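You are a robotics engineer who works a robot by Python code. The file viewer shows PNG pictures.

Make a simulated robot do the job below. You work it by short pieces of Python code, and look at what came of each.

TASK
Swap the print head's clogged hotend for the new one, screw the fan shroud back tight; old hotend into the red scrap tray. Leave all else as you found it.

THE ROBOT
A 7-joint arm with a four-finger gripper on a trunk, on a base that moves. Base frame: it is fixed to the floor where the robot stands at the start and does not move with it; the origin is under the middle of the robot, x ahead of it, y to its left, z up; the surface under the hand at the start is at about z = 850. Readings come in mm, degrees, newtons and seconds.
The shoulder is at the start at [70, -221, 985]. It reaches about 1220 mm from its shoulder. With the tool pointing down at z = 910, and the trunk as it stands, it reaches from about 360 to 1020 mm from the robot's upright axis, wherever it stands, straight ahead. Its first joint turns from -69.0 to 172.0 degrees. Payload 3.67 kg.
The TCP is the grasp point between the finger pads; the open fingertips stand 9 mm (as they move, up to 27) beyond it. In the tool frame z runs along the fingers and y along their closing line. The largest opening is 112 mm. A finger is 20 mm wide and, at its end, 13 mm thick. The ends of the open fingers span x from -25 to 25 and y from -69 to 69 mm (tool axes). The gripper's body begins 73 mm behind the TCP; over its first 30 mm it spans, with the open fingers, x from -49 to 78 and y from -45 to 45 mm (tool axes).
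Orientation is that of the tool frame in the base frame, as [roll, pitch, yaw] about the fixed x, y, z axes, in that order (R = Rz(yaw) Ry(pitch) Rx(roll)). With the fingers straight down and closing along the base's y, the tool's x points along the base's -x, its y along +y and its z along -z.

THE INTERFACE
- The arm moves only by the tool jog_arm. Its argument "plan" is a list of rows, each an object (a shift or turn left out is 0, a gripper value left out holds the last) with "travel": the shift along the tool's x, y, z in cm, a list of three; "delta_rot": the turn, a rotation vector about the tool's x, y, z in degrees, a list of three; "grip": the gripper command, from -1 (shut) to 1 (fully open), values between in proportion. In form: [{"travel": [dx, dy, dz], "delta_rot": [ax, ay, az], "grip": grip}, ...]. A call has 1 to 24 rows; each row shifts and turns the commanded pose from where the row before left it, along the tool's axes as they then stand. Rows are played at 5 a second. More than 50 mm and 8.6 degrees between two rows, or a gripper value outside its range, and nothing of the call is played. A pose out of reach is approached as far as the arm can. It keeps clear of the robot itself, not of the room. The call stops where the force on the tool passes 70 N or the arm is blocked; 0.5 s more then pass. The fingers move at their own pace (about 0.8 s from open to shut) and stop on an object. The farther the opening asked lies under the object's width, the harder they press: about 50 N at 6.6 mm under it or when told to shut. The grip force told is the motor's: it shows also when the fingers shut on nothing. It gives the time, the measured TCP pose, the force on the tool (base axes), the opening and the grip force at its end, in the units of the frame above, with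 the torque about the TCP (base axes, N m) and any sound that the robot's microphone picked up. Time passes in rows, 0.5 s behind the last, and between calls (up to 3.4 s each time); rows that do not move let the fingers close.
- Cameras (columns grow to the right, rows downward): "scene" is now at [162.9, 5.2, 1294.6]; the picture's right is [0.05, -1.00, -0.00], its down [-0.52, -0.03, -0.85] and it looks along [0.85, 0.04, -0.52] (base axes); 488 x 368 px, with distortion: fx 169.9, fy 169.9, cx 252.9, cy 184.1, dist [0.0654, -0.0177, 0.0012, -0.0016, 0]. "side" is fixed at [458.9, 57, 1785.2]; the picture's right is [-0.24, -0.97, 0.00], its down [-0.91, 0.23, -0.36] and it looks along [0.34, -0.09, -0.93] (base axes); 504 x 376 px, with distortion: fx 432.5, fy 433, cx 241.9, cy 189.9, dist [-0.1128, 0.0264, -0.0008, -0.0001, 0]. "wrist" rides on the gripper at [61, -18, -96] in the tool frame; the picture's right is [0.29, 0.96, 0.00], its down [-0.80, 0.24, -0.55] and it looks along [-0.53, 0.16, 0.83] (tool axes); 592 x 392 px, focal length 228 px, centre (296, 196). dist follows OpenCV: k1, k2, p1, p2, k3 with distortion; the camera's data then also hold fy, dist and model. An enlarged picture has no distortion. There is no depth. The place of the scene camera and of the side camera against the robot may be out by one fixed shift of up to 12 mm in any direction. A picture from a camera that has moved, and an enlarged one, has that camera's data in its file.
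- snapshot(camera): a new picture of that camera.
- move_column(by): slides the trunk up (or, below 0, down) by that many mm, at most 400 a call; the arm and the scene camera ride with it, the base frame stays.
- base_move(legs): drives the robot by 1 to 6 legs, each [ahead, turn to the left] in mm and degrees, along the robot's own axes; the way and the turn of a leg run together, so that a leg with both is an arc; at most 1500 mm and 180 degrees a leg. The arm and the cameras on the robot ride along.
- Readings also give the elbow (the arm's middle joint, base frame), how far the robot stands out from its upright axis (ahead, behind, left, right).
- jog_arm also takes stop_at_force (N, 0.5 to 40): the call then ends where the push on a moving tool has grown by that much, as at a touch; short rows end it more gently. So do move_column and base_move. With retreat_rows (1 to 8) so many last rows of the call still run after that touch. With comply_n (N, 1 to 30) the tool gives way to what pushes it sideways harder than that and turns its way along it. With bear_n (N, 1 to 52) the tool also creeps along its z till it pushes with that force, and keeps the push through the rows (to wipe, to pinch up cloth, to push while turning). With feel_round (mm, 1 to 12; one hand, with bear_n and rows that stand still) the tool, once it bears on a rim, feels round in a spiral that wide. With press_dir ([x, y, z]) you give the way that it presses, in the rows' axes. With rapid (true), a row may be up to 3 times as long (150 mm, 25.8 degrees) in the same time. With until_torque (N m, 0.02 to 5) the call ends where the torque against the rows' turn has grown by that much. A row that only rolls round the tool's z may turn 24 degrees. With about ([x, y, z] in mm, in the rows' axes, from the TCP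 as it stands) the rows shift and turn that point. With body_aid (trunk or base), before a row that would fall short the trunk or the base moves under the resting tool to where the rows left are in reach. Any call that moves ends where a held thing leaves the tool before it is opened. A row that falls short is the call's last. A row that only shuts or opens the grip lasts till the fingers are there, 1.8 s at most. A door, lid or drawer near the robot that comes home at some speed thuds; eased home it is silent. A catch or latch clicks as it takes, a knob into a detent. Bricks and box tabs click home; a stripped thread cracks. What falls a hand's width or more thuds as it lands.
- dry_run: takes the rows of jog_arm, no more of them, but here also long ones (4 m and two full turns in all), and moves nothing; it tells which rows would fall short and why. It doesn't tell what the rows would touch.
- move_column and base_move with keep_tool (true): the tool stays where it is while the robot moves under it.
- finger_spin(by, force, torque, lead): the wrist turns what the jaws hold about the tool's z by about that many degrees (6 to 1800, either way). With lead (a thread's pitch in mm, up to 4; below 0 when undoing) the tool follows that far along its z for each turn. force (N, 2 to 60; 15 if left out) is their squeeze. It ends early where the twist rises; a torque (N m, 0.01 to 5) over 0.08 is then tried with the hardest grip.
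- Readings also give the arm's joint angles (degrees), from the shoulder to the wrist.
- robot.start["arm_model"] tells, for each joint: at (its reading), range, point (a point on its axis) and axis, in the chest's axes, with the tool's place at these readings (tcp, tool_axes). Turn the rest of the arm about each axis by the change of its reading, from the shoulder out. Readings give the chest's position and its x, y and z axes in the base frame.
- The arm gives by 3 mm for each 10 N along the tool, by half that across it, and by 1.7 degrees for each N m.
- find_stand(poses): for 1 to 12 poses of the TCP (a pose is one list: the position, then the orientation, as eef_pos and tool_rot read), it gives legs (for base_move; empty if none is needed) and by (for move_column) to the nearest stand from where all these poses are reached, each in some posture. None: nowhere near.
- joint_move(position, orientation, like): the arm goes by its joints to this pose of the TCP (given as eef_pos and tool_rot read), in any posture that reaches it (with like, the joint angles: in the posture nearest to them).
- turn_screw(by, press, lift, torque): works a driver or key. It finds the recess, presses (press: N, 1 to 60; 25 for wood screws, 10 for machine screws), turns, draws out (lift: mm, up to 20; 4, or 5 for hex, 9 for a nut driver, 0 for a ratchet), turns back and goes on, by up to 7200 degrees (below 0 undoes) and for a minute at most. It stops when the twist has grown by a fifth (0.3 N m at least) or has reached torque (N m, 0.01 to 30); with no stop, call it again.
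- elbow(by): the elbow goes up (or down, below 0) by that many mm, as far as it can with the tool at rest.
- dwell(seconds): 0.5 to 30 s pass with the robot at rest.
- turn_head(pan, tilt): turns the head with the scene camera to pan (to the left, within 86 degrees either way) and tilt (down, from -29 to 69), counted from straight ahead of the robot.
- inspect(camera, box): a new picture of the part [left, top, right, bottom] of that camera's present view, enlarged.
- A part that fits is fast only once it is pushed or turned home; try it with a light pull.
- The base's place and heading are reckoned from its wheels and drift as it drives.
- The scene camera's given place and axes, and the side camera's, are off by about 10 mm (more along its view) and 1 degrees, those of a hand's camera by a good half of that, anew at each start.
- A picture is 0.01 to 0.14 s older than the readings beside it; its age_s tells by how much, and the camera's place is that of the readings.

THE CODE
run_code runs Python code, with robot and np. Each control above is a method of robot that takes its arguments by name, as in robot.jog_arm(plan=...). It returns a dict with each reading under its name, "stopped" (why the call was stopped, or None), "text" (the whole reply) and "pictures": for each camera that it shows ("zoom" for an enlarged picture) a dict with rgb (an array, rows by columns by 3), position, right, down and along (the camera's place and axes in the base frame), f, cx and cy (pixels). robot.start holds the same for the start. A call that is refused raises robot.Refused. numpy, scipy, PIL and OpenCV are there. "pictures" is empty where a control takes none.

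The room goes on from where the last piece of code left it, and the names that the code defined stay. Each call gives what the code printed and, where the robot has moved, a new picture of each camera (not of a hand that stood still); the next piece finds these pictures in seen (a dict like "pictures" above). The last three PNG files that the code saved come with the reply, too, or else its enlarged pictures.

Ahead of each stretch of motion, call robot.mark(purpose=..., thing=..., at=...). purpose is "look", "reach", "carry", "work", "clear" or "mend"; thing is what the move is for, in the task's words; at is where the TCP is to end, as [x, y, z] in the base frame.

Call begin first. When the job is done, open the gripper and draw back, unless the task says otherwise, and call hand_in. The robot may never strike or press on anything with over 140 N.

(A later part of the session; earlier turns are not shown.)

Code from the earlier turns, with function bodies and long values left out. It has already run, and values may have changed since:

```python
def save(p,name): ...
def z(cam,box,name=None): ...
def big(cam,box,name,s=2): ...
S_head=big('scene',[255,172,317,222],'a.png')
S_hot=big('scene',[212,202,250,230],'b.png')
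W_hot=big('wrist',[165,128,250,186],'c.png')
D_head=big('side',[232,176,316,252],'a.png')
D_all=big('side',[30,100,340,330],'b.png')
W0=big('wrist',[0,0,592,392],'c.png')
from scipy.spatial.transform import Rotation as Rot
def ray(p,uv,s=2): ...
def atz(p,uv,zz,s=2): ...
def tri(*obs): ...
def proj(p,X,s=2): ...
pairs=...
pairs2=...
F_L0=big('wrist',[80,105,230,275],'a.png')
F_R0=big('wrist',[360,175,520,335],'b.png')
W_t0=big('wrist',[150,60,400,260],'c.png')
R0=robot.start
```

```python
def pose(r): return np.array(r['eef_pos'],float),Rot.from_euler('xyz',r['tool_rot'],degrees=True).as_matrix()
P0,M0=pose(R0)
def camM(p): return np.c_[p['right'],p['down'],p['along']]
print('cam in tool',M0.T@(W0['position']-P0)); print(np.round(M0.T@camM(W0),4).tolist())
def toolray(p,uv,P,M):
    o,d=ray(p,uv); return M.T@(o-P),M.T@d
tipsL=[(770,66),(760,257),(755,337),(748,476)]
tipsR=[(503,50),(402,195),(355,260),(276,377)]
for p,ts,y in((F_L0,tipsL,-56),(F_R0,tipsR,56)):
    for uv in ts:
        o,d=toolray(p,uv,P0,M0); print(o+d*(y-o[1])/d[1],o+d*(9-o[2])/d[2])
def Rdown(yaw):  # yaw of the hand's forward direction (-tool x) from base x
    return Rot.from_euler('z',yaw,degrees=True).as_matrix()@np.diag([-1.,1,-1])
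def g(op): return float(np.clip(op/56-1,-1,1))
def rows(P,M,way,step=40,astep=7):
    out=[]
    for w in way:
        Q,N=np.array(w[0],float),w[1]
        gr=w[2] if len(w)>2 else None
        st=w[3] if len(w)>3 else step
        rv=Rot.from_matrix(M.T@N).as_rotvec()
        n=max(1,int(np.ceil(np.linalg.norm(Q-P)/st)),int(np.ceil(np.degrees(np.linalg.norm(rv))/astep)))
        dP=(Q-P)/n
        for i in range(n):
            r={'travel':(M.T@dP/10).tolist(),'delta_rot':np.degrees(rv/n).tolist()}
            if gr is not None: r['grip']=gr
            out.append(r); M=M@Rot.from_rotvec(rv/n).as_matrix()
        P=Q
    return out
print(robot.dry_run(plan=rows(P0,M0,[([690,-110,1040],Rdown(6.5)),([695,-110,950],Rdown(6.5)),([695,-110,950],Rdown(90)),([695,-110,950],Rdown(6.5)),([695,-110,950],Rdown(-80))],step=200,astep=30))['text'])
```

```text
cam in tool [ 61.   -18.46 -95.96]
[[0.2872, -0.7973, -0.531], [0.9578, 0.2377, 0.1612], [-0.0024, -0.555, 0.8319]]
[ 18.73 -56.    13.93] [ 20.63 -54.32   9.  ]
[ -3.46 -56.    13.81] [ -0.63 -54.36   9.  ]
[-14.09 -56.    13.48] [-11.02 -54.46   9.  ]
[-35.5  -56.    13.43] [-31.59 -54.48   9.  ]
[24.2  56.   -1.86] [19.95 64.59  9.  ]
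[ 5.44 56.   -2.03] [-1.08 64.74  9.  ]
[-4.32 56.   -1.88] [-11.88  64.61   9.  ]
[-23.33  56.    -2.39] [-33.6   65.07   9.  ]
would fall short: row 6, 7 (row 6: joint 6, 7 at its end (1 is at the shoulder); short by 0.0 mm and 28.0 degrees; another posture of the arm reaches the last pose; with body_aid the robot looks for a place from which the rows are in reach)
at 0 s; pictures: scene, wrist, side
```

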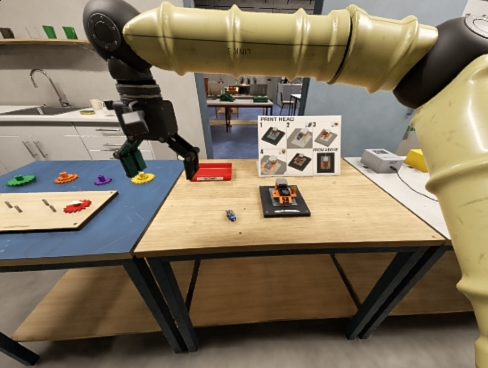

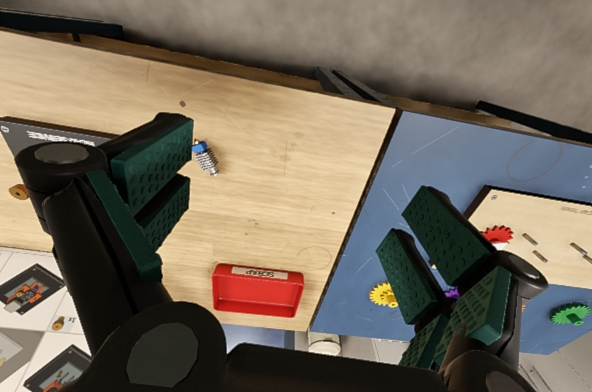

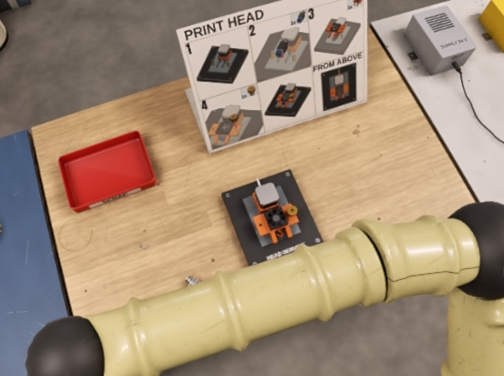

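```python
from scipy.optimize import least_squares
C_nom=M0.T@(W0['position']-P0); A_nom=Rot.from_matrix(M0.T@camM(W0)).as_matrix()
def npx(p,uv,s=2): return np.array([(uv[0]/s-p['cx'])/p['f'],(uv[1]/s-p['cy'])/p['f']])
def fres(x):
    C=C_nom+x[:3];A=A_nom@Rot.from_rotvec(np.radians(x[3:6])).as_matrix()
    xo,xi,yy,zz=x[6:10];r=[]
    for p,ts,sg in((F_L0,tipsL,-1),(F_R0,tipsR,1)):
        for uv,xx in zip(ts,(xo,xi,-xi,-xo)):
            q=A.T@(np.array([xx,sg*yy,zz])-C); r+=list((q[:2]/q[2]-npx(p,uv))/0.002)
    return np.r_[r,x[:3]/5,x[3:6]/0.6,(xo-25)/.5,(xi-5)/.5,(yy-56)/.7,(zz-9)/.6]
s=least_squares(fres,np.r_[np.zeros(6),25,5,56,9]);print(s.x,s.fun)
last=R0
def show(r):
    print({k:r.get(k) for k in ('t','eef_pos','tool_rot','force','torque','opening','gripper_force','joint angles','stopped')})
def go(way,step=40,astep=7,pre=[],post=[],**kw):
    global last
    P,M=pose(last)
    last=robot.jog_arm(plan=pre+rows(P,M,way,step,astep)+post,**kw)
    print(last['text'].split('elbow')[0], 'stopped:',last['stopped'])
    return last
robot.mark(purpose='reach',thing='thumb nut of the fan shroud',at=[700,-114,960])
R1=go([([640,-40,1040],Rdown(3))])
print(R1['text'])
```

```text
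[ 1.96 -2.52  5.08  0.45 -0.4  -0.32 24.91  4.99 56.2   8.93] [-0.09  0.27 -0.09 -0.91  0.24 -0.27 -0.01  1.1   0.21  0.02 -0.47  0.51
  0.35  0.22 -0.17 -1.02  0.39 -0.5   1.02  0.75 -0.66 -0.54 -0.18 -0.02
  0.28 -0.12]
t: 2.1
eef_pos: [640.0, -40.2, 1040.2]
tool_rot: [179.8, -0.2, -177.1]
force: [-0.3, 0.6, 0.5]
torque: [0.01, -0.01, 0.0]
opening: 112.0
gripper_force: 0.0
joint angles: [118.0, 34.4, 87.3, 106.3, 116.1, 95.9, -110.1]
 stopped: None
t: 2.1
eef_pos: [640.0, -40.2, 1040.2]
tool_rot: [179.8, -0.2, -177.1]
force: [-0.3, 0.6, 0.5]
torque: [0.01, -0.01, 0.0]
opening: 112.0
gripper_force: 0.0
joint angles: [118.0, 34.4, 87.3, 106.3, 116.1, 95.9, -110.1]
elbow: [468.4, -484.6, 1194.3]
joints allow a turn about the tool's z of: [320.0, -70.0]
trunk travel left (down, up): [-433.0, 407.0]
robot x, y, heading: [2.3, -2.3, 0.3]
stands out: [694.0, 280.0, 300.0, 562.0]
chest position: [0.5, 0.1, 986.2]
chest axes: [[1.0, 0.0002, -0.0003], [-0.0002, 1.0, -0.0001], [0.0003, 0.0001, 1.0]]
head pan, tilt: [2.8, 31.7]
at 2 s; pictures: scene, wrist, side
```

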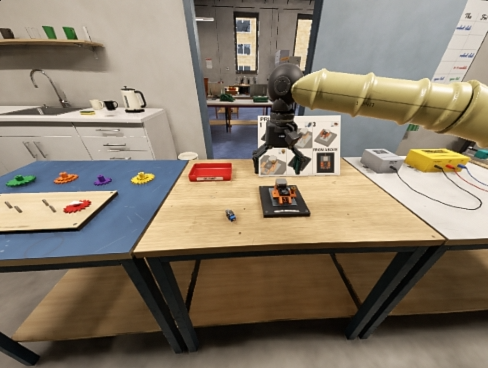

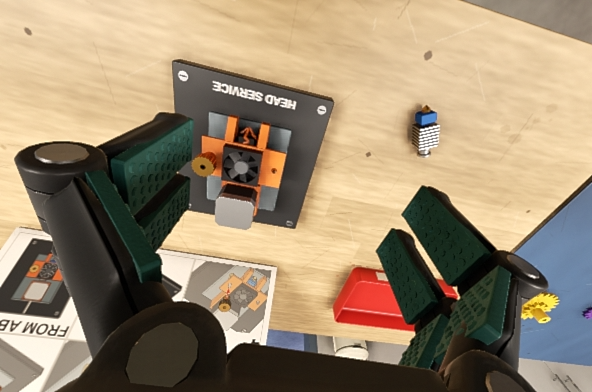

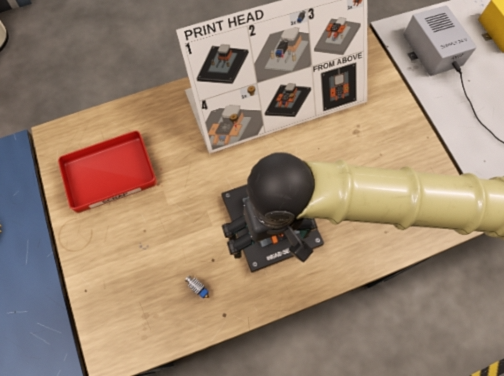

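```python
W1h=big('wrist',[175,108,315,212],'a.png')
W1n=big('wrist',[350,85,470,170],'b.png')
W1a=big('wrist',[160,30,470,240],'c.png')
D_hot=z('side',[160,255,240,315])
```

```text
at 2 s; pictures: a.png, b.png, c.png
```

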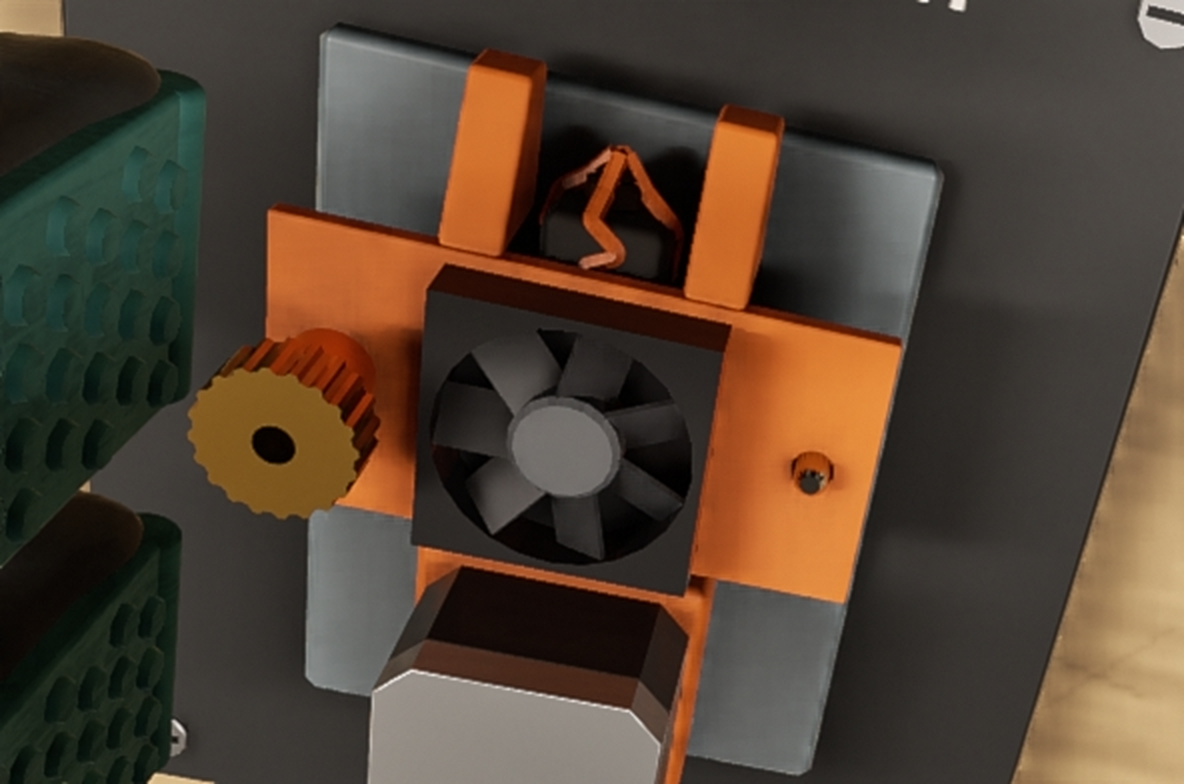

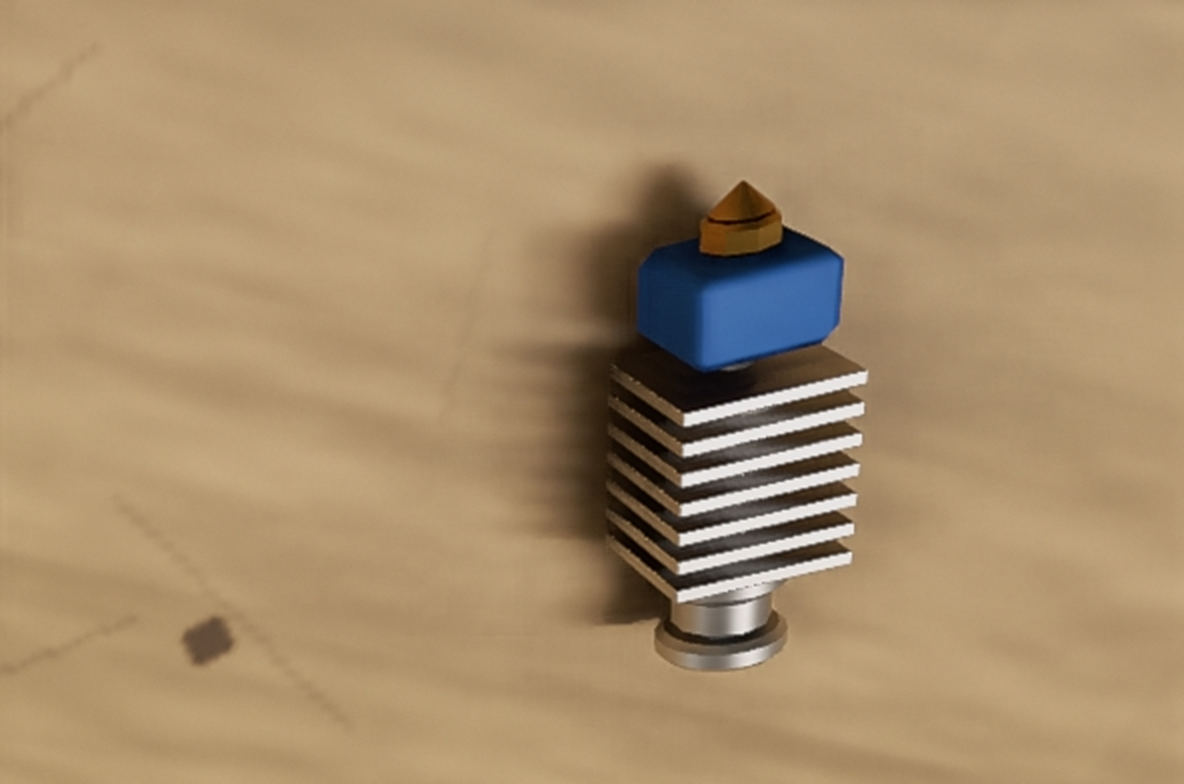

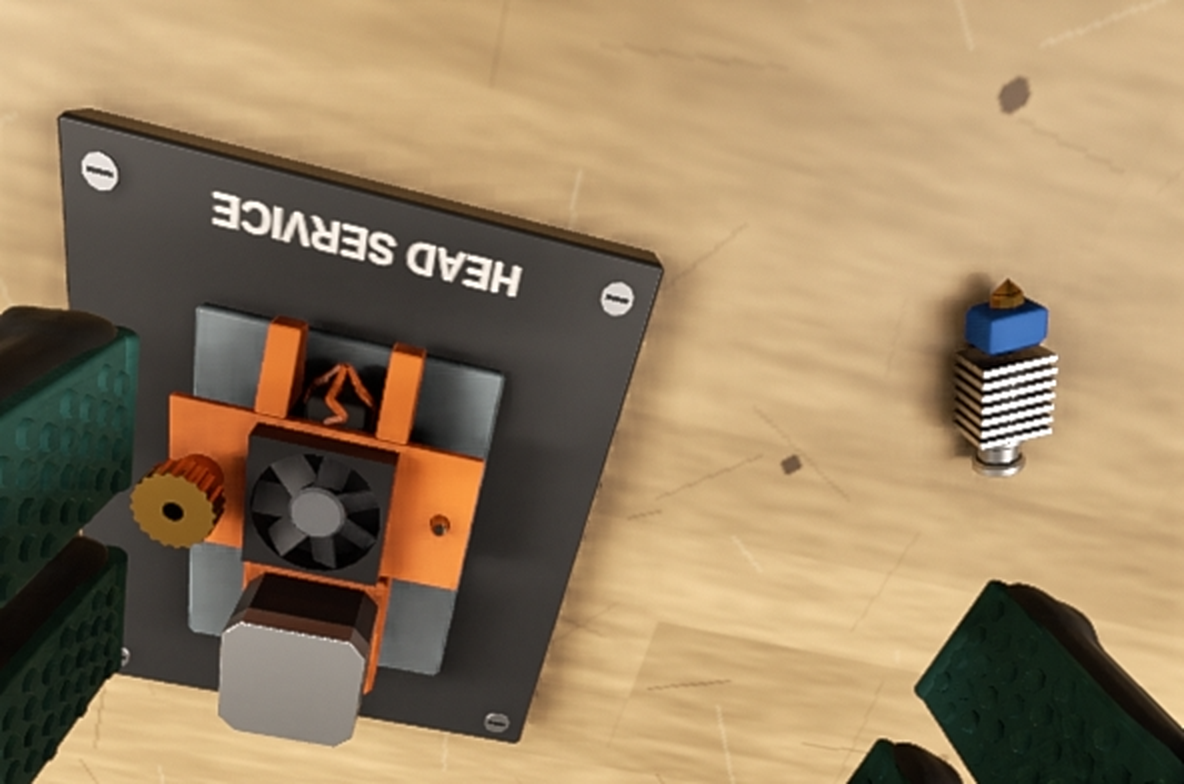

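```python
P1,M1=pose(R1)
print('cam in tool',M1.T@(W1h['position']-P1), np.degrees(Rot.from_matrix(A_nom.T@M1.T@camM(W1h)).as_rotvec()))
OBS=[]  # (name, cam, stop, pic, uv, sigma px)
def add(cam,stop,p,d,sig=1.5):
    for k,uv in d.items(): OBS.append((k,cam,stop,p,uv,sig))
add('scene','s0',S_head,{k:v[0] for k,v in {**pairs,**pairs2}.items()})
add('side','d',D_head,{k:v[1] for k,v in {**pairs,**pairs2}.items()})
add('scene','s0',S_head,{'scrFL':(207,590),'scrBR':(617,207)})
add('side','d',D_all,{'scrBR':(838,242),'spot':(602,514),'spot2':(191,616),'spot3':(385,422)},1.0)
add('scene','s0',S_hot,{'hFL':(437,367),'hFR':(580,310),'hBL':(361,259),'hBR':(501,206),'spot':(839,191),'htip':(586,501)},2)
add('wrist','w0',W_hot,{'hFL':(582,340),'hFR':(410,394),'hBL':(690,538),'hBR':(526,589),'htip':(419,139)},2)
add('wrist','w0',W_t0,{'spot2':(821,600),'spot3':(479,683),'spot4':(230,172)},1)
add('wrist','w1',W1n,{'hFL':(867,370),'hFR':(685,413),'hBL':(851,562),'hBR':(678,602),'htip':(743,180),'spot':(208,640)})
add('wrist','w1',W1a,{'spot4':(1014,95),'scrFR':(99,171),'scrFL':(617,298),'scrBL':(497,722),'mBL':(338,746),'mBR':(232,729)},1)
add('wrist','w1',W1h,{'nut':(273,444),'fanhub':(564,450),'pin':(812,482),'shFL':(901,346),'shFR':(268,210),'shBL':(843,603),'fanFL':(727,352),'fanFR':(427,289),'fanBL':(686,597),'fanBR':(411,545),'mFL':(629,709),'mFR':(411,670),'mR1':(373,691),'mL1':(660,743)})
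FING=[(F_L0,tipsL,-1,P0,M0),(F_R0,tipsR,1,P0,M0)]
def RV(d): return Rot.from_rotvec(np.radians(d)).as_matrix()
PT={};CAL={};STP={}
def ba(extra=None,verbose=True):
    names=sorted({o[0] for o in OBS if len({q[2] for q in OBS if q[0]==o[0]})>1})
    stops=sorted({o[2] for o in OBS if o[1]!='side'})
    cams=['wrist','scene','side']
    X0=[PT[n] if n in PT else tri(*[(o[3],o[4]) for o in OBS if o[0]==n])[0] for n in names]
    ob=[o for o in OBS if o[0] in names]
    ci=np.array([cams.index(o[1]) for o in ob]); si=np.array([stops.index(o[2]) if o[2] in stops else len(stops) for o in ob]); ni=np.array([names.index(o[0]) for o in ob])
    Cs=np.array([o[3]['position'] for o in ob]);As=np.array([camM(o[3]) for o in ob]);U=np.array([npx(o[3],o[4]) for o in ob]);Wt=np.array([2*o[3]['f']/o[5] for o in ob])
    ns=len(stops)
    def un(x): return x[:18].reshape(3,6),x[18:22],x[22:22+6*ns].reshape(-1,6),x[22+6*ns:].reshape(-1,3)
    def rep(x):
        c,fg,st,X=un(x); st=np.r_[st,np.zeros((1,6))]
        e=c[ci]+st[si]
        q=np.einsum('nji,nj->ni',As,X[ni]-Cs)-e[:,:3]
        q=Rot.from_rotvec(np.radians(e[:,3:])).inv().apply(q)
        return (q[:,:2]/q[:,2:]-U)*Wt[:,None]
    def res(x):
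        c,fg,st,X=un(x)
        r=[rep(x).ravel(),fres(np.r_[A_nom@c[0,:3],c[0,3:],fg]),(c[1:,:3]/12).ravel(),(c[1:,3:]/1).ravel(),(st[:,:3]/.25).ravel(),(st[:,3:]/.08).ravel()]
        if extra: r.append(extra(dict(zip(names,X))))
        return np.concatenate(r)
    s=least_squares(res,np.r_[np.zeros(18),25,5,56,9,np.zeros(6*ns),np.ravel(X0)],loss='soft_l1',f_scale=2)
    c,fg,st,X=un(s.x)
    PT.update(zip(names,X));CAL.update(zip(cams,c));STP.update(zip(stops,st))
    rr=rep(s.x)
    print('rms',np.sqrt((rr**2).mean()),[(o[0],o[2],r) for o,r in zip(ob,rr) if np.abs(r).max()>2.5])
    print('cal',CAL,'tool',A_nom@c[0,:3],fg);print(STP)
    if verbose:
        for n in names: print(n,PT[n])
def cor(p,cam='wrist',stop=None):
    e=CAL[cam]+(STP[stop] if stop in STP else 0);A=camM(p);q=dict(p)
    q['position']=p['position']+A@e[:3];B=A@RV(e[3:]);q['right'],q['down'],q['along']=B.T
    return q
def level(X):
    r=[]
    for grp in (['spot','spot2','spot3','spot4'],['scrFL','scrFR','scrBL','scrBR'],['mFL','mFR','mBL','mBR','mR1','mL1']):
        zz=np.array([X[k][2] for k in grp if k in X]);r+=list((zz-zz.mean())/.3)
    return np.array(r)
ba(level)
```

```text
cam in tool [ 60.56 -16.55 -94.05] [ 0.07 -0.19 -0.16]
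rms 0.50559486760636 []
cal {'wrist': array([-3.1 , -5.51,  2.66,  0.21,  0.08, -0.27]), 'scene': array([-5.83, 15.68,  3.39, -0.58, -0.11, -0.88]), 'side': array([-3.89,  3.18, 10.03,  0.04,  0.49, -0.27])} tool [ 2.08 -3.85  5.28] [24.92  4.99 56.31  8.88]
{'s0': array([-0.  ,  0.01,  0.  , -0.  , -0.  , -0.01]), 'w0': array([ 0.01, -0.03,  0.02,  0.03,  0.02,  0.  ]), 'w1': array([-0.02,  0.04, -0.03, -0.04,  0.  ,  0.02])}
fanBL [716.72 -59.39 911.44]
fanBR [721.75 -99.16 911.4 ]
fanFL [678.15 -64.32 910.17]
fanFR [ 682.86 -103.96  910.32]
fanhub [700.22 -81.72 909.99]
hBL [614.66 128.39 870.4 ]
hBR [626.84 110.87 870.42]
hFL [593.84 114.23 870.15]
hFR [605.87  96.5  870.41]
htip [580.7   92.2  859.58]
mBL [771.04 -57.16 923.97]
mBR [774.99 -89.12 923.93]
mFL [730.36 -62.63 923.87]
mFR [734.13 -93.83 923.9 ]
mL1 [735.03 -56.81 923.78]
mR1 [739.6  -98.28 923.94]
nut [ 704.19 -116.6   924.58]
pin [695.57 -47.   905.44]
plFL [656.82 -41.62 873.27]
plFR [ 667.71 -131.72  873.27]
scrBL [788.03   1.99 870.18]
scrBR [ 805.33 -142.49  870.17]
scrFL [623.93 -17.7  870.33]
scrFR [ 641.13 -162.28  870.28]
shBL [716.18 -35.99 900.98]
shFL [673.53 -40.73 899.55]
shFR [ 684.16 -128.32  899.04]
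spot [658.47  66.26 848.66]
spot2 [657.52 346.7  848.65]
spot3 [758.6  199.46 848.67]
spot4 [539.54  69.18 848.63]
at 2 s; pictures: none, as the robot has not moved
```

```python
sn=robot.snapshot(camera='wrist');print(sn['text'],sn.keys())
for p in (R1['pictures'].get('wrist'),seen.get('wrist'),W1h,sn['pictures']['wrist']):
    if p: print(p['position'],np.round(camM(p),4).tolist())
```

```text
taken dict_keys(['stopped', 'text', 'taken', 'pictures'])
[ 580.7  -60.1 1134.4] [[-0.3358, 0.7859, 0.5193], [0.942, 0.2787, 0.1872], [0.0024, 0.552, -0.8339]]
[ 580.7  -60.1 1134.4] [[-0.3358, 0.7859, 0.5193], [0.942, 0.2787, 0.1872], [0.0024, 0.552, -0.8339]]
[ 580.7  -60.1 1134.4] [[-0.3358, 0.7859, 0.5193], [0.942, 0.2787, 0.1872], [0.0024, 0.552, -0.8339]]
at 2 s; pictures: none, as the robot has not moved
```

```python
r=robot.dwell(seconds=0.5);print(r['text'])
p=robot.snapshot(camera='wrist')['pictures']['wrist'];print(p['position'],np.round(camM(p),4).tolist())
print(R1['pictures'].keys())
```

```text
t: 2.6
eef_pos: [639.5, -40.4, 1040.2]
tool_rot: [-180.0, 0.1, -177.2]
force: [-0.6, 0.0, -0.5]
mean force: [-0.26, -0.03, 0.24]
torque: [-0.01, 0.01, 0.03]
opening: 112.0
gripper_force: 0.0
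joint angles: [118.1, 34.3, 87.3, 106.4, 116.0, 96.0, -110.0]
elbow: [466.7, -484.4, 1193.9]
trunk travel left (down, up): [-433.0, 407.0]
robot x, y, heading: [2.3, -2.3, 0.3]
stands out: [693.0, 280.0, 300.0, 562.0]
chest position: [0.3, -0.3, 986.2]
chest axes: [[1.0, -0.0002, -0.0001], [0.0002, 1.0, 0.0003], [0.0001, -0.0003, 1.0]]
head pan, tilt: [2.8, 31.7]
[ 580.4  -60.7 1134.5] [[-0.3367, 0.7842, 0.5212], [0.9417, 0.2793, 0.188], [0.0019, 0.5541, -0.8324]]
dict_keys([])
at 3 s; pictures: scene, wrist, side
```

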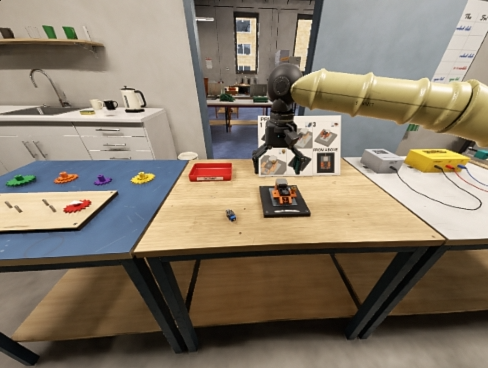

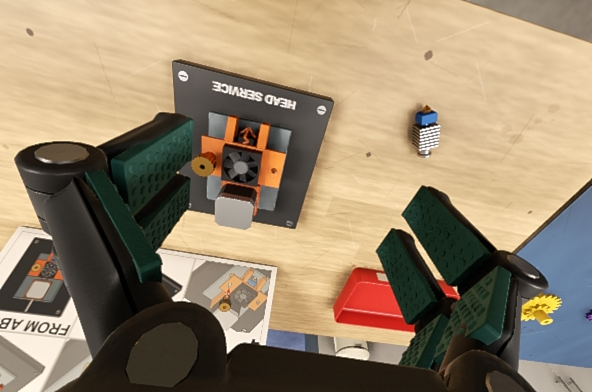

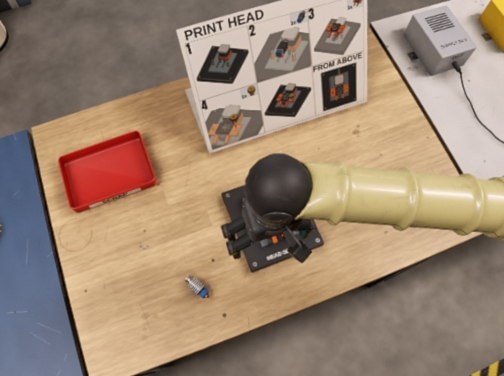

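```python
last=r
def tie(p,r):
    P,M=pose(r);p['position']=P+M@C_nom;p['right'],p['down'],p['along']=(M@A_nom).T;return p
R1m={'eef_pos':[639.8,-40.3,1040.2],'tool_rot':[179.9,-0.05,-177.15]}
for p in (W1h,W1n,W1a): tie(p,R1m)
CMD=[np.array([640,-40,1040.]),Rdown(3)]
def go(way,step=40,astep=7,pre=[],post=[],frm=None,**kw):
    global last
    P,M=frm if frm is not None else pose(last)
    last=robot.jog_arm(plan=pre+rows(P,M,way,step,astep)+post,**kw)
    brief(last)
    return last
def brief(r):
    print(' | '.join(l for l in r['text'].split('\n') if not l.startswith(('elbow','trunk','robot x','stands','chest','head pan'))))
R2=go([([703,-116,985],Rdown(-30),g(40))],frm=(pose(R1m)[0],Rdown(2.85)))
def wbig(box,name):
    p=big('wrist',box,name);P,M=pose(last);p['raw']=M.T@(p['position']-P);return tie(p,last)
W2=wbig([170,40,470,240],'a.png');print(W2['raw'])
```

```text
t: 4.1 | eef_pos: [702.2, -115.6, 984.7] | tool_rot: [179.8, -0.2, 149.8] | force: [0.4, -0.3, -0.6] | torque: [-0.01, -0.01, -0.01] | opening: 40.7 | gripper_force: 0.0 | joint angles: [116.6, 39.7, 80.4, 103.4, 111.7, 92.5, -87.3] | joints allow a turn about the tool's z of: [290.0, -90.0]
[ 59.32 -18.38 -95.06]
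at 4 s; pictures: scene, wrist, side, a.png
```

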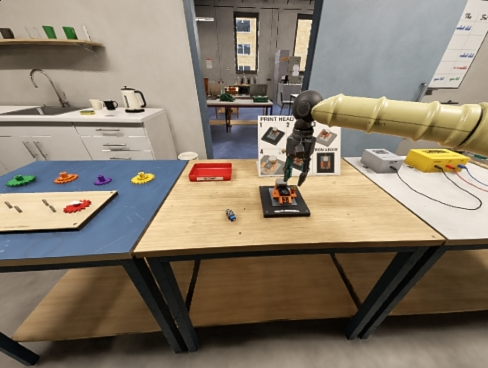

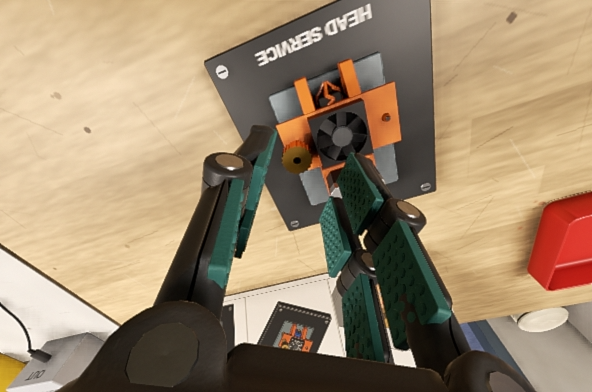

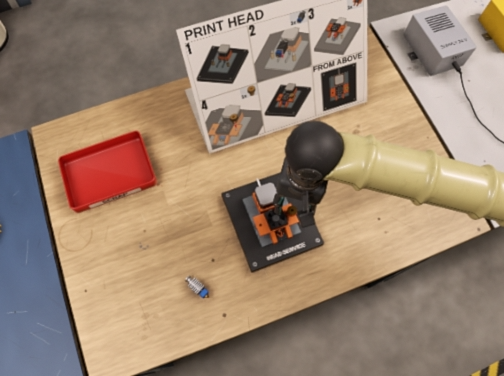

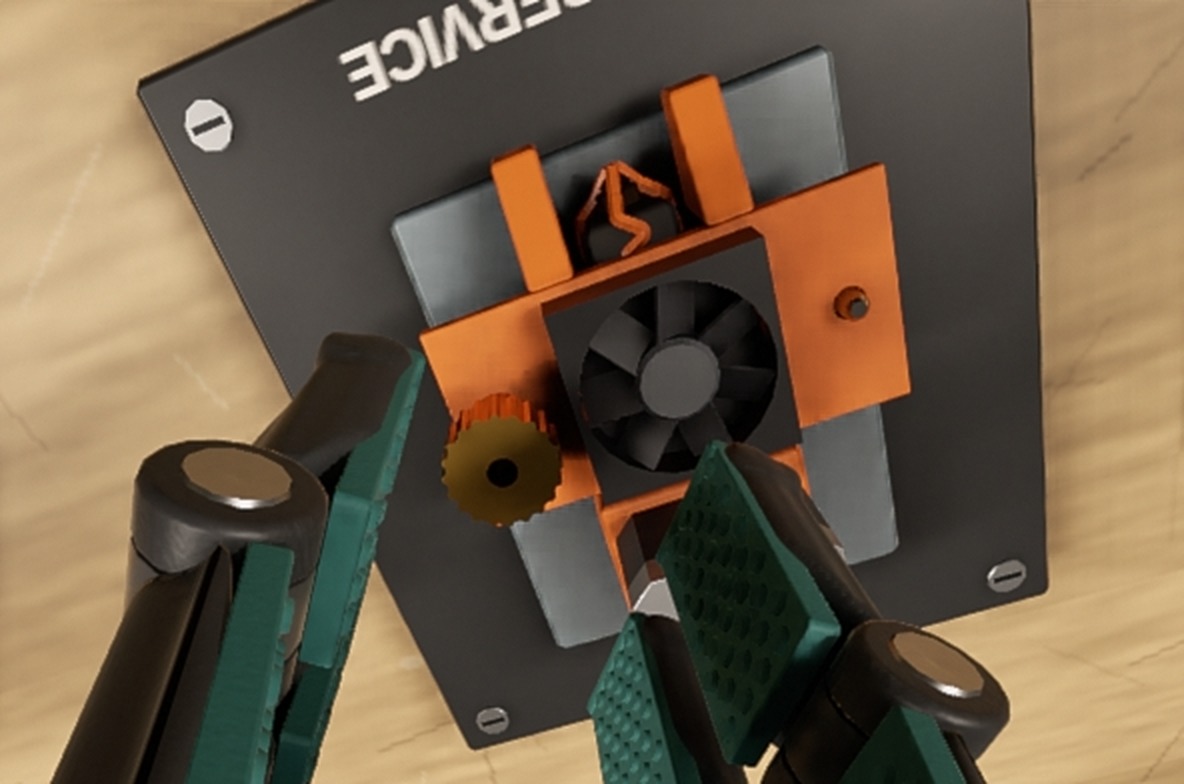

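```python
add('wrist','w2',W2,{'nut':(502,472),'fanhub':(679,378),'pin':(858,307),'shFL':(884,165),'shFR':(420,335),'shBL':(911,392),'fanFL':(764,236),'fanFR':(543,317),'fanBL':(803,443),'fanBR':(602,509),'mFR':(651,582),'mR1':(633,606),'scrFR':(208,125),'scrBL':(1006,576),'scrBR':(492,720)},1.2)
ba(level)
P2,M2=pose(R2)
def tray_(p,uv,r):
    P,M=pose(r);o,d=ray(cor(p),uv);return M.T@(o-P),M.T@d
for uv,xx in (((423,356),25),((715,441),25),((656,558),5),((634,614),-5),((587,706),-25)):
    o,d=tray_(W2,uv,R2);print(o+d*(xx-o[0])/d[0])
W2z=wbig([250,110,370,190],'a.png')
big('scene',[262,155,322,205],'b.png');
```

```text
rms 0.6341464536196835 [('fanBL', 'd', array([ 0.19, -2.55]))]
cal {'wrist': array([-2.53, -5.53,  3.41,  0.19, -0.14, -0.29]), 'scene': array([-6.89, 15.26,  1.99, -0.54,  0.08, -0.83]), 'side': array([-3.69,  7.43,  8.25,  0.36,  0.57, -0.14])} tool [ 1.87 -3.18  5.91] [24.79  4.97 55.92  8.87]
{'s0': array([-0.  ,  0.01,  0.  , -0.  ,  0.  , -0.  ]), 'w0': array([-0.03,  0.01, -0.04, -0.01, -0.02,  0.01]), 'w1': array([ 0.14, -0.14,  0.06,  0.03,  0.05,  0.05]), 'w2': array([-0.05,  0.18,  0.01, -0.04, -0.  , -0.03])}
fanBL [717.28 -60.9  911.83]
fanBR [ 722.32 -100.96  911.65]
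fanFL [677.87 -65.58 911.3 ]
fanFR [ 682.48 -105.26  911.46]
fanhub [699.53 -82.94 911.6 ]
hBL [615.13 127.64 871.07]
hBR [627.3  110.07 871.09]
hFL [594.27 113.52 870.79]
hFR [606.28  95.76 871.04]
htip [581.1  91.5 860.2]
mBL [770.84 -58.66 925.29]
mBR [774.74 -90.67 925.25]
mFL [730.07 -64.03 925.19]
mFR [733.69 -95.14 925.27]
mL1 [734.77 -58.23 925.09]
mR1 [738.97 -99.55 925.33]
nut [ 703.81 -117.96  925.76]
pin [695.54 -48.35 906.31]
plFL [656.8  -42.83 874.16]
plFR [ 667.5  -133.09  874.17]
scrBL [788.54   0.41 871.01]
scrBR [ 805.51 -144.47  871.  ]
scrFL [623.98 -18.73 871.15]
scrFR [ 640.85 -163.58  871.08]
shBL [716.1  -37.27 902.31]
shFL [673.42 -41.9  900.68]
shFR [ 683.53 -129.49  900.47]
spot [658.92  65.27 849.31]
spot2 [658.26 345.29 849.24]
spot3 [759.32 198.13 849.27]
spot4 [539.88  68.56 849.26]
[ 25.   -20.64  25.21]
[25.   20.81 25.93]
[ 5.   20.41 26.62]
[-5.   20.75 25.94]
[-25.    20.31  26.59]
at 4 s; pictures: a.png, b.png
```

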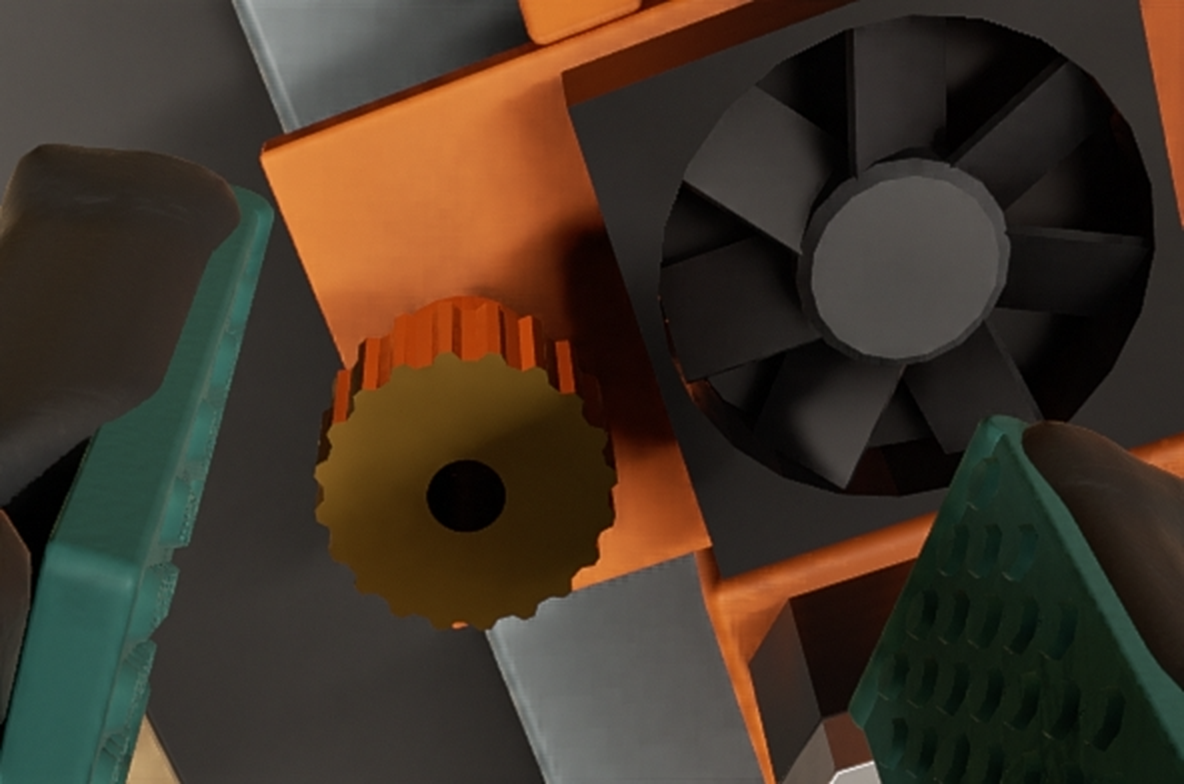

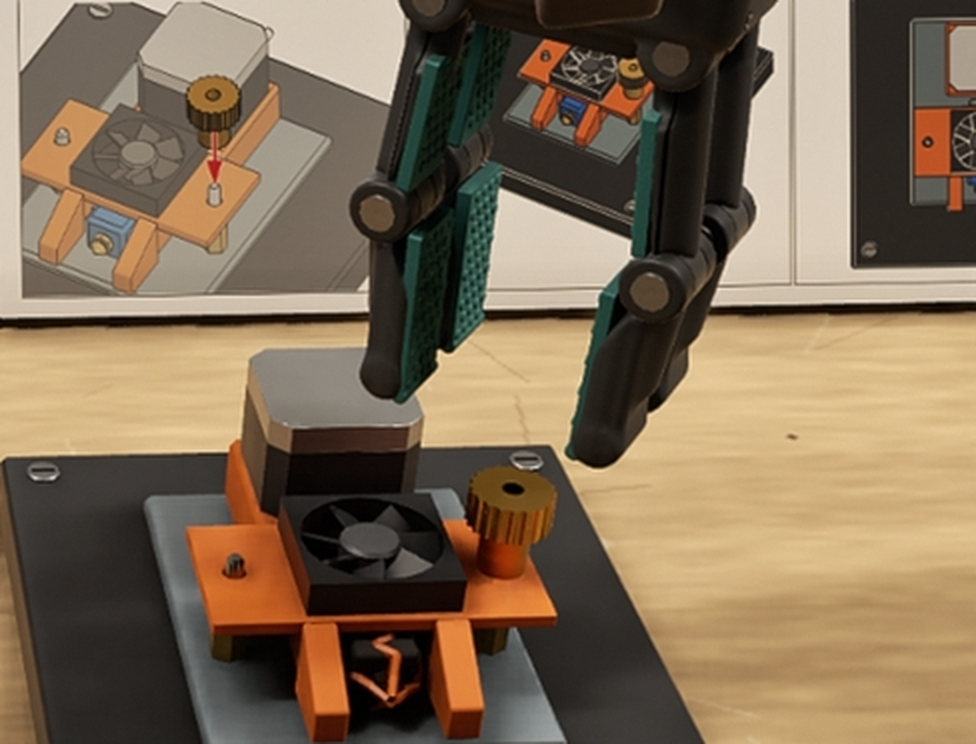

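```python
NUT=np.array([703.8,-118.0])
robot.mark(purpose='reach',thing='thumb nut of the fan shroud',at=[703.8,-118,942.5])
R3=go([([*NUT,962],Rdown(-30),g(30),12),([*NUT,942.5],Rdown(-30),g(30),7)],frm=(P2,Rdown(-30.1)),stop_at_force=8)
W3=wbig([220,110,400,230],'a.png');print(W3['raw'])
S3=big('scene',[270,170,314,205],'b.png');
```

```text
t: 6.1 | eef_pos: [704.6, -118.9, 941.2] | tool_rot: [179.8, -0.2, 149.8] | force: [0.0, 0.2, -0.5] | torque: [-0.01, 0.02, 0.0] | opening: 30.3 | gripper_force: 0.0 | joint angles: [114.5, 40.3, 78.6, 105.1, 109.3, 89.7, -86.9] | joints allow a turn about the tool's z of: [300.0, -80.0]
[ 61.95 -18.05 -96.55]
at 6 s; pictures: scene, wrist, side, a.png, b.png
```

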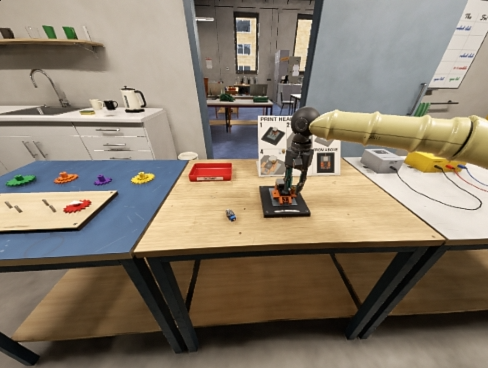

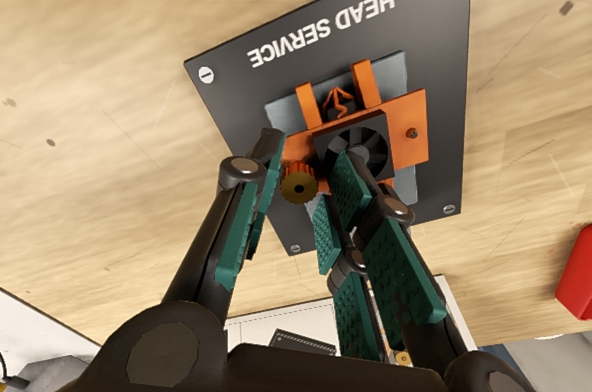

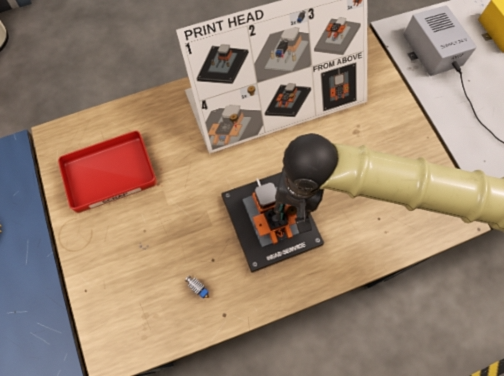

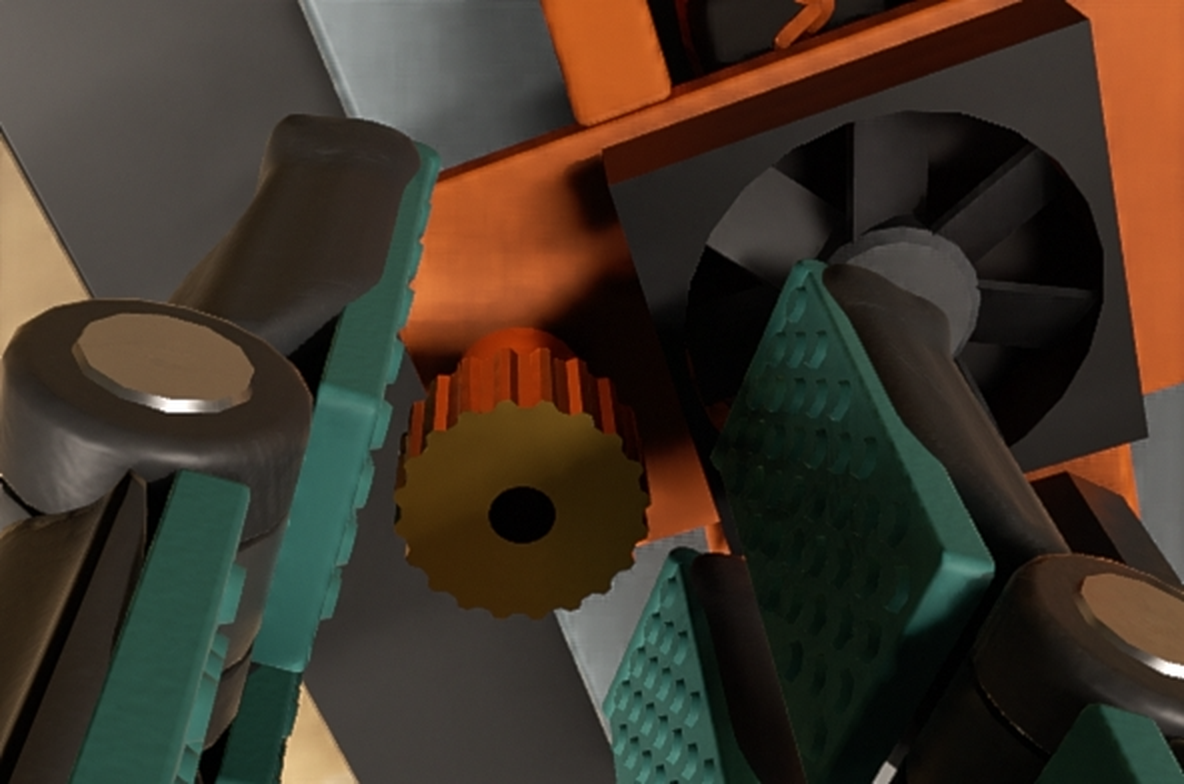

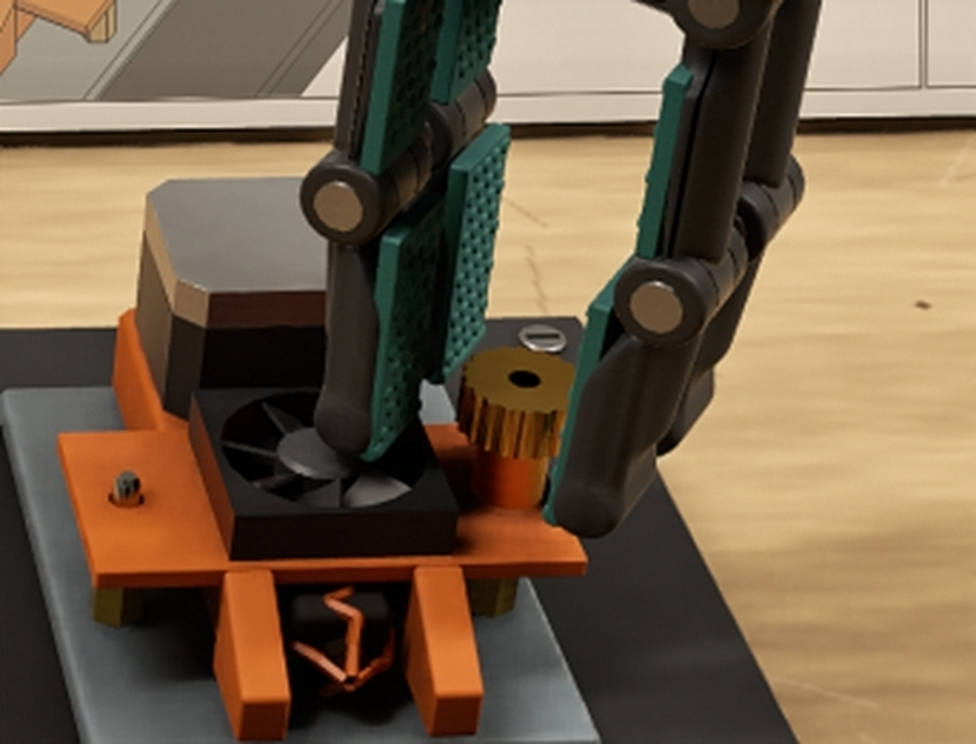

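```python
W3b=wbig([180,40,490,262],'a.png')
for uv,xx in (((441,156),25),((800,262),25),((712,458),5),((673,549),-5),((604,711),-25)):
    o,d=tray_(W3,uv,R3);print(o+d*(xx-o[0])/d[0])
for zz in (15.5,17):
  for uv in ((522,514),(394,510),(651,510)):
    o,d=tray_(W3,uv,R3);print(o+d*(zz-o[2])/d[2])
```

```text
[ 25.   -15.35  25.03]
[25.   15.11 25.18]
[ 5.   15.41 26.69]
[-5.   15.4  26.42]
[-25.    15.5   26.15]
[ 0.96 -1.3  15.5 ]
[ -1.76 -11.57  15.5 ]
[ 4.45  8.82 15.5 ]
[ 0.08 -1.01 17.  ]
[ -2.68 -11.43  17.  ]
[ 3.62  9.26 17.  ]
at 6 s; pictures: a.png
```

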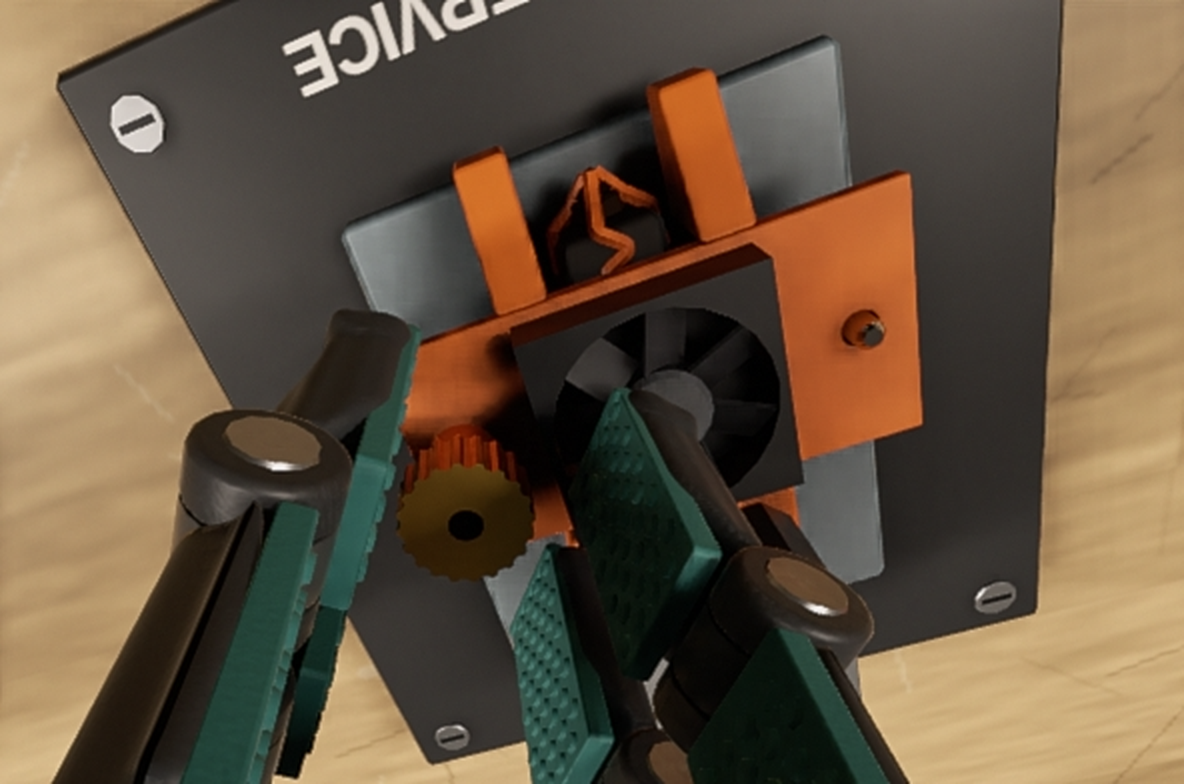

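```python
add('wrist','w3',W3b,{'nut':(466,525),'pin':(872,336),'shFL':(910,175),'shBL':(923,424),'fanFL':(772,257),'fanFR':(514,347),'fanBL':(803,483),'scrFR':(137,124),'scrBL':(995,597),'scrBR':(452,737)},1.2)
import inspect as _i
SP=[0.7,0.15]
def ba(extra=None,verbose=False):
    names=sorted({o[0] for o in OBS if len({q[2] for q in OBS if q[0]==o[0]})>1})
    stops=sorted({o[2] for o in OBS if o[1]!='side'})
    cams=['wrist','scene','side']
    X0=[PT[n] if n in PT else tri(*[(cor(o[3],o[1]),o[4]) for o in OBS if o[0]==n])[0] for n in names]
    ob=[o for o in OBS if o[0] in names]
    ci=np.array([cams.index(o[1]) for o in ob]); si=np.array([stops.index(o[2]) if o[2] in stops else len(stops) for o in ob]); ni=np.array([names.index(o[0]) for o in ob])
    Cs=np.array([o[3]['position'] for o in ob]);As=np.array([camM(o[3]) for o in ob]);U=np.array([npx(o[3],o[4]) for o in ob]);Wt=np.array([2*o[3]['f']/o[5] for o in ob])
    ns=len(stops)
    def un(x): return x[:18].reshape(3,6),x[18:22],x[22:22+6*ns].reshape(-1,6),x[22+6*ns:].reshape(-1,3)
    def rep(x):
        c,fg,st,X=un(x); st=np.r_[st,np.zeros((1,6))]
        e=c[ci]+st[si]
        q=np.einsum('nji,nj->ni',As,X[ni]-Cs)-e[:,:3]
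        q=Rot.from_rotvec(np.radians(e[:,3:])).inv().apply(q)
        return (q[:,:2]/q[:,2:]-U)*Wt[:,None]
    def res(x):
        c,fg,st,X=un(x)
        r=[rep(x).ravel(),fres(np.r_[A_nom@c[0,:3],c[0,3:],fg]),(c[1:,:3]/12).ravel(),(c[1:,3:]/1).ravel(),(st[:,:3]/SP[0]).ravel(),(st[:,3:]/SP[1]).ravel()]
        if extra: r.append(extra(dict(zip(names,X))))
        return np.concatenate(r)
    s=least_squares(res,np.r_[np.ravel([CAL[c] for c in cams]),25,5,56,9,np.zeros(6*ns),np.ravel(X0)],loss='soft_l1',f_scale=2,x_scale='jac')
    c,fg,st,X=un(s.x)
    PT.update(zip(names,X));CAL.update(zip(cams,c));STP.update(zip(stops,st))
    rr=rep(s.x)
    print('rms',np.sqrt((rr**2).mean()),[(o[0],o[2],r) for o,r in zip(ob,rr) if np.abs(r).max()>2.5])
    print('wrist cal',CAL['wrist'],'tool',A_nom@c[0,:3],fg);print(STP)
    if verbose:
        for n in names: print(n,PT[n])
ba(level)
def truepose(p,stop):
    q=cor(p,'wrist',stop);M=camM(q)@(A_nom@RV(CAL['wrist'][3:])).T
    return q['position']-M@(C_nom+A_nom@CAL['wrist'][:3]),M
for p,s_ in ((W1h,'w1'),(W2,'w2'),(W3b,'w3')):
    P,M=truepose(p,s_);print(P,Rot.from_matrix(M).as_euler('xyz',degrees=True),M.T@(PT['nut']-P))
print({k:PT[k] for k in ('nut','pin','fanhub','mFR','spot','scrFR','plFR')})
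```

```text
rms 0.6267103371735043 [('fanBL', 'd', array([ 0.11, -2.9 ]))]
wrist cal [-2.55 -5.56  2.79  0.18 -0.13 -0.3 ] tool [ 2.22 -3.32  5.41] [24.92  4.99 56.22  8.88]
{'s0': array([-0.02,  0.04,  0.  , -0.01,  0.  , -0.02]), 'w0': array([ 0.18, -0.07, -0.15,  0.  ,  0.05,  0.07]), 'w1': array([-0.07, -0.54,  0.51,  0.01, -0.01,  0.08]), 'w2': array([-0.68,  0.37,  0.92, -0.01, -0.03, -0.02]), 'w3': array([ 0.73,  0.3 , -1.92, -0.05,  0.04, -0.07])}
[ 639.66  -40.45 1039.46] [ 179.86   -0.08 -177.22] [-60.87 -81.69 114.52]
[ 702.84 -116.52  984.15] [179.83  -0.17 149.8 ] [-2.55 -1.46 59.47]
[ 704.07 -117.95  943.03] [179.79  -0.15 149.88] [-0.63 -0.73 18.37]
{'nut': array([ 704.24, -118.82,  924.66]), 'pin': array([696.03, -48.88, 905.05]), 'fanhub': array([699.91, -83.61, 910.52]), 'mFR': array([734.24, -95.88, 924.24]), 'spot': array([659.16,  65.21, 848.15]), 'scrFR': array([ 640.89, -164.56,  869.88]), 'plFR': array([ 667.68, -133.92,  872.98])}
at 6 s; pictures: none, as the robot has not moved
```

```python
robot.mark(purpose='work',thing='thumb nut of the fan shroud',at=[704.2,-118.8,944])
last=robot.jog_arm(plan=[{'travel':[-0.06,-0.07,0.07]}]);brief(last)
last=robot.finger_spin(by=-720,force=15,torque=0.6,lead=-0.8);brief(last)
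R4=last
W4=wbig([180,40,490,262],'a.png');print(W4['raw'])
S4=big('scene',[270,170,314,205],'b.png');
```

```text
t: 6.7 | eef_pos: [705.0, -120.2, 941.2] | tool_rot: [179.8, -0.2, 149.8] | force: [-0.6, 0.8, -0.2] | torque: [-0.02, -0.03, 0.01] | opening: 30.3 | gripper_force: 0.0 | joint angles: [114.5, 40.4, 78.6, 105.1, 109.2, 89.6, -87.0] | joints allow a turn about the tool's z of: [300.0, -80.0]
t: 40.7 | eef_pos: [703.8, -118.7, 943.2] | tool_rot: [-179.7, -0.7, 151.0] | force: [0.1, -0.7, 1.2] | mean force: [-0.01, 1.02, -0.03] | torque: [-0.02, -0.02, -0.04] | opening: 28.0 | gripper_force: 0.0 | joint angles: [121.9, 38.5, 68.8, 104.7, 114.4, 84.2, -90.9] | fingers rolled: -720.0 | strokes: 5
[ 60.04 -19.07 -94.68]
at 41 s; pictures: scene, wrist, side, a.png, b.png
```

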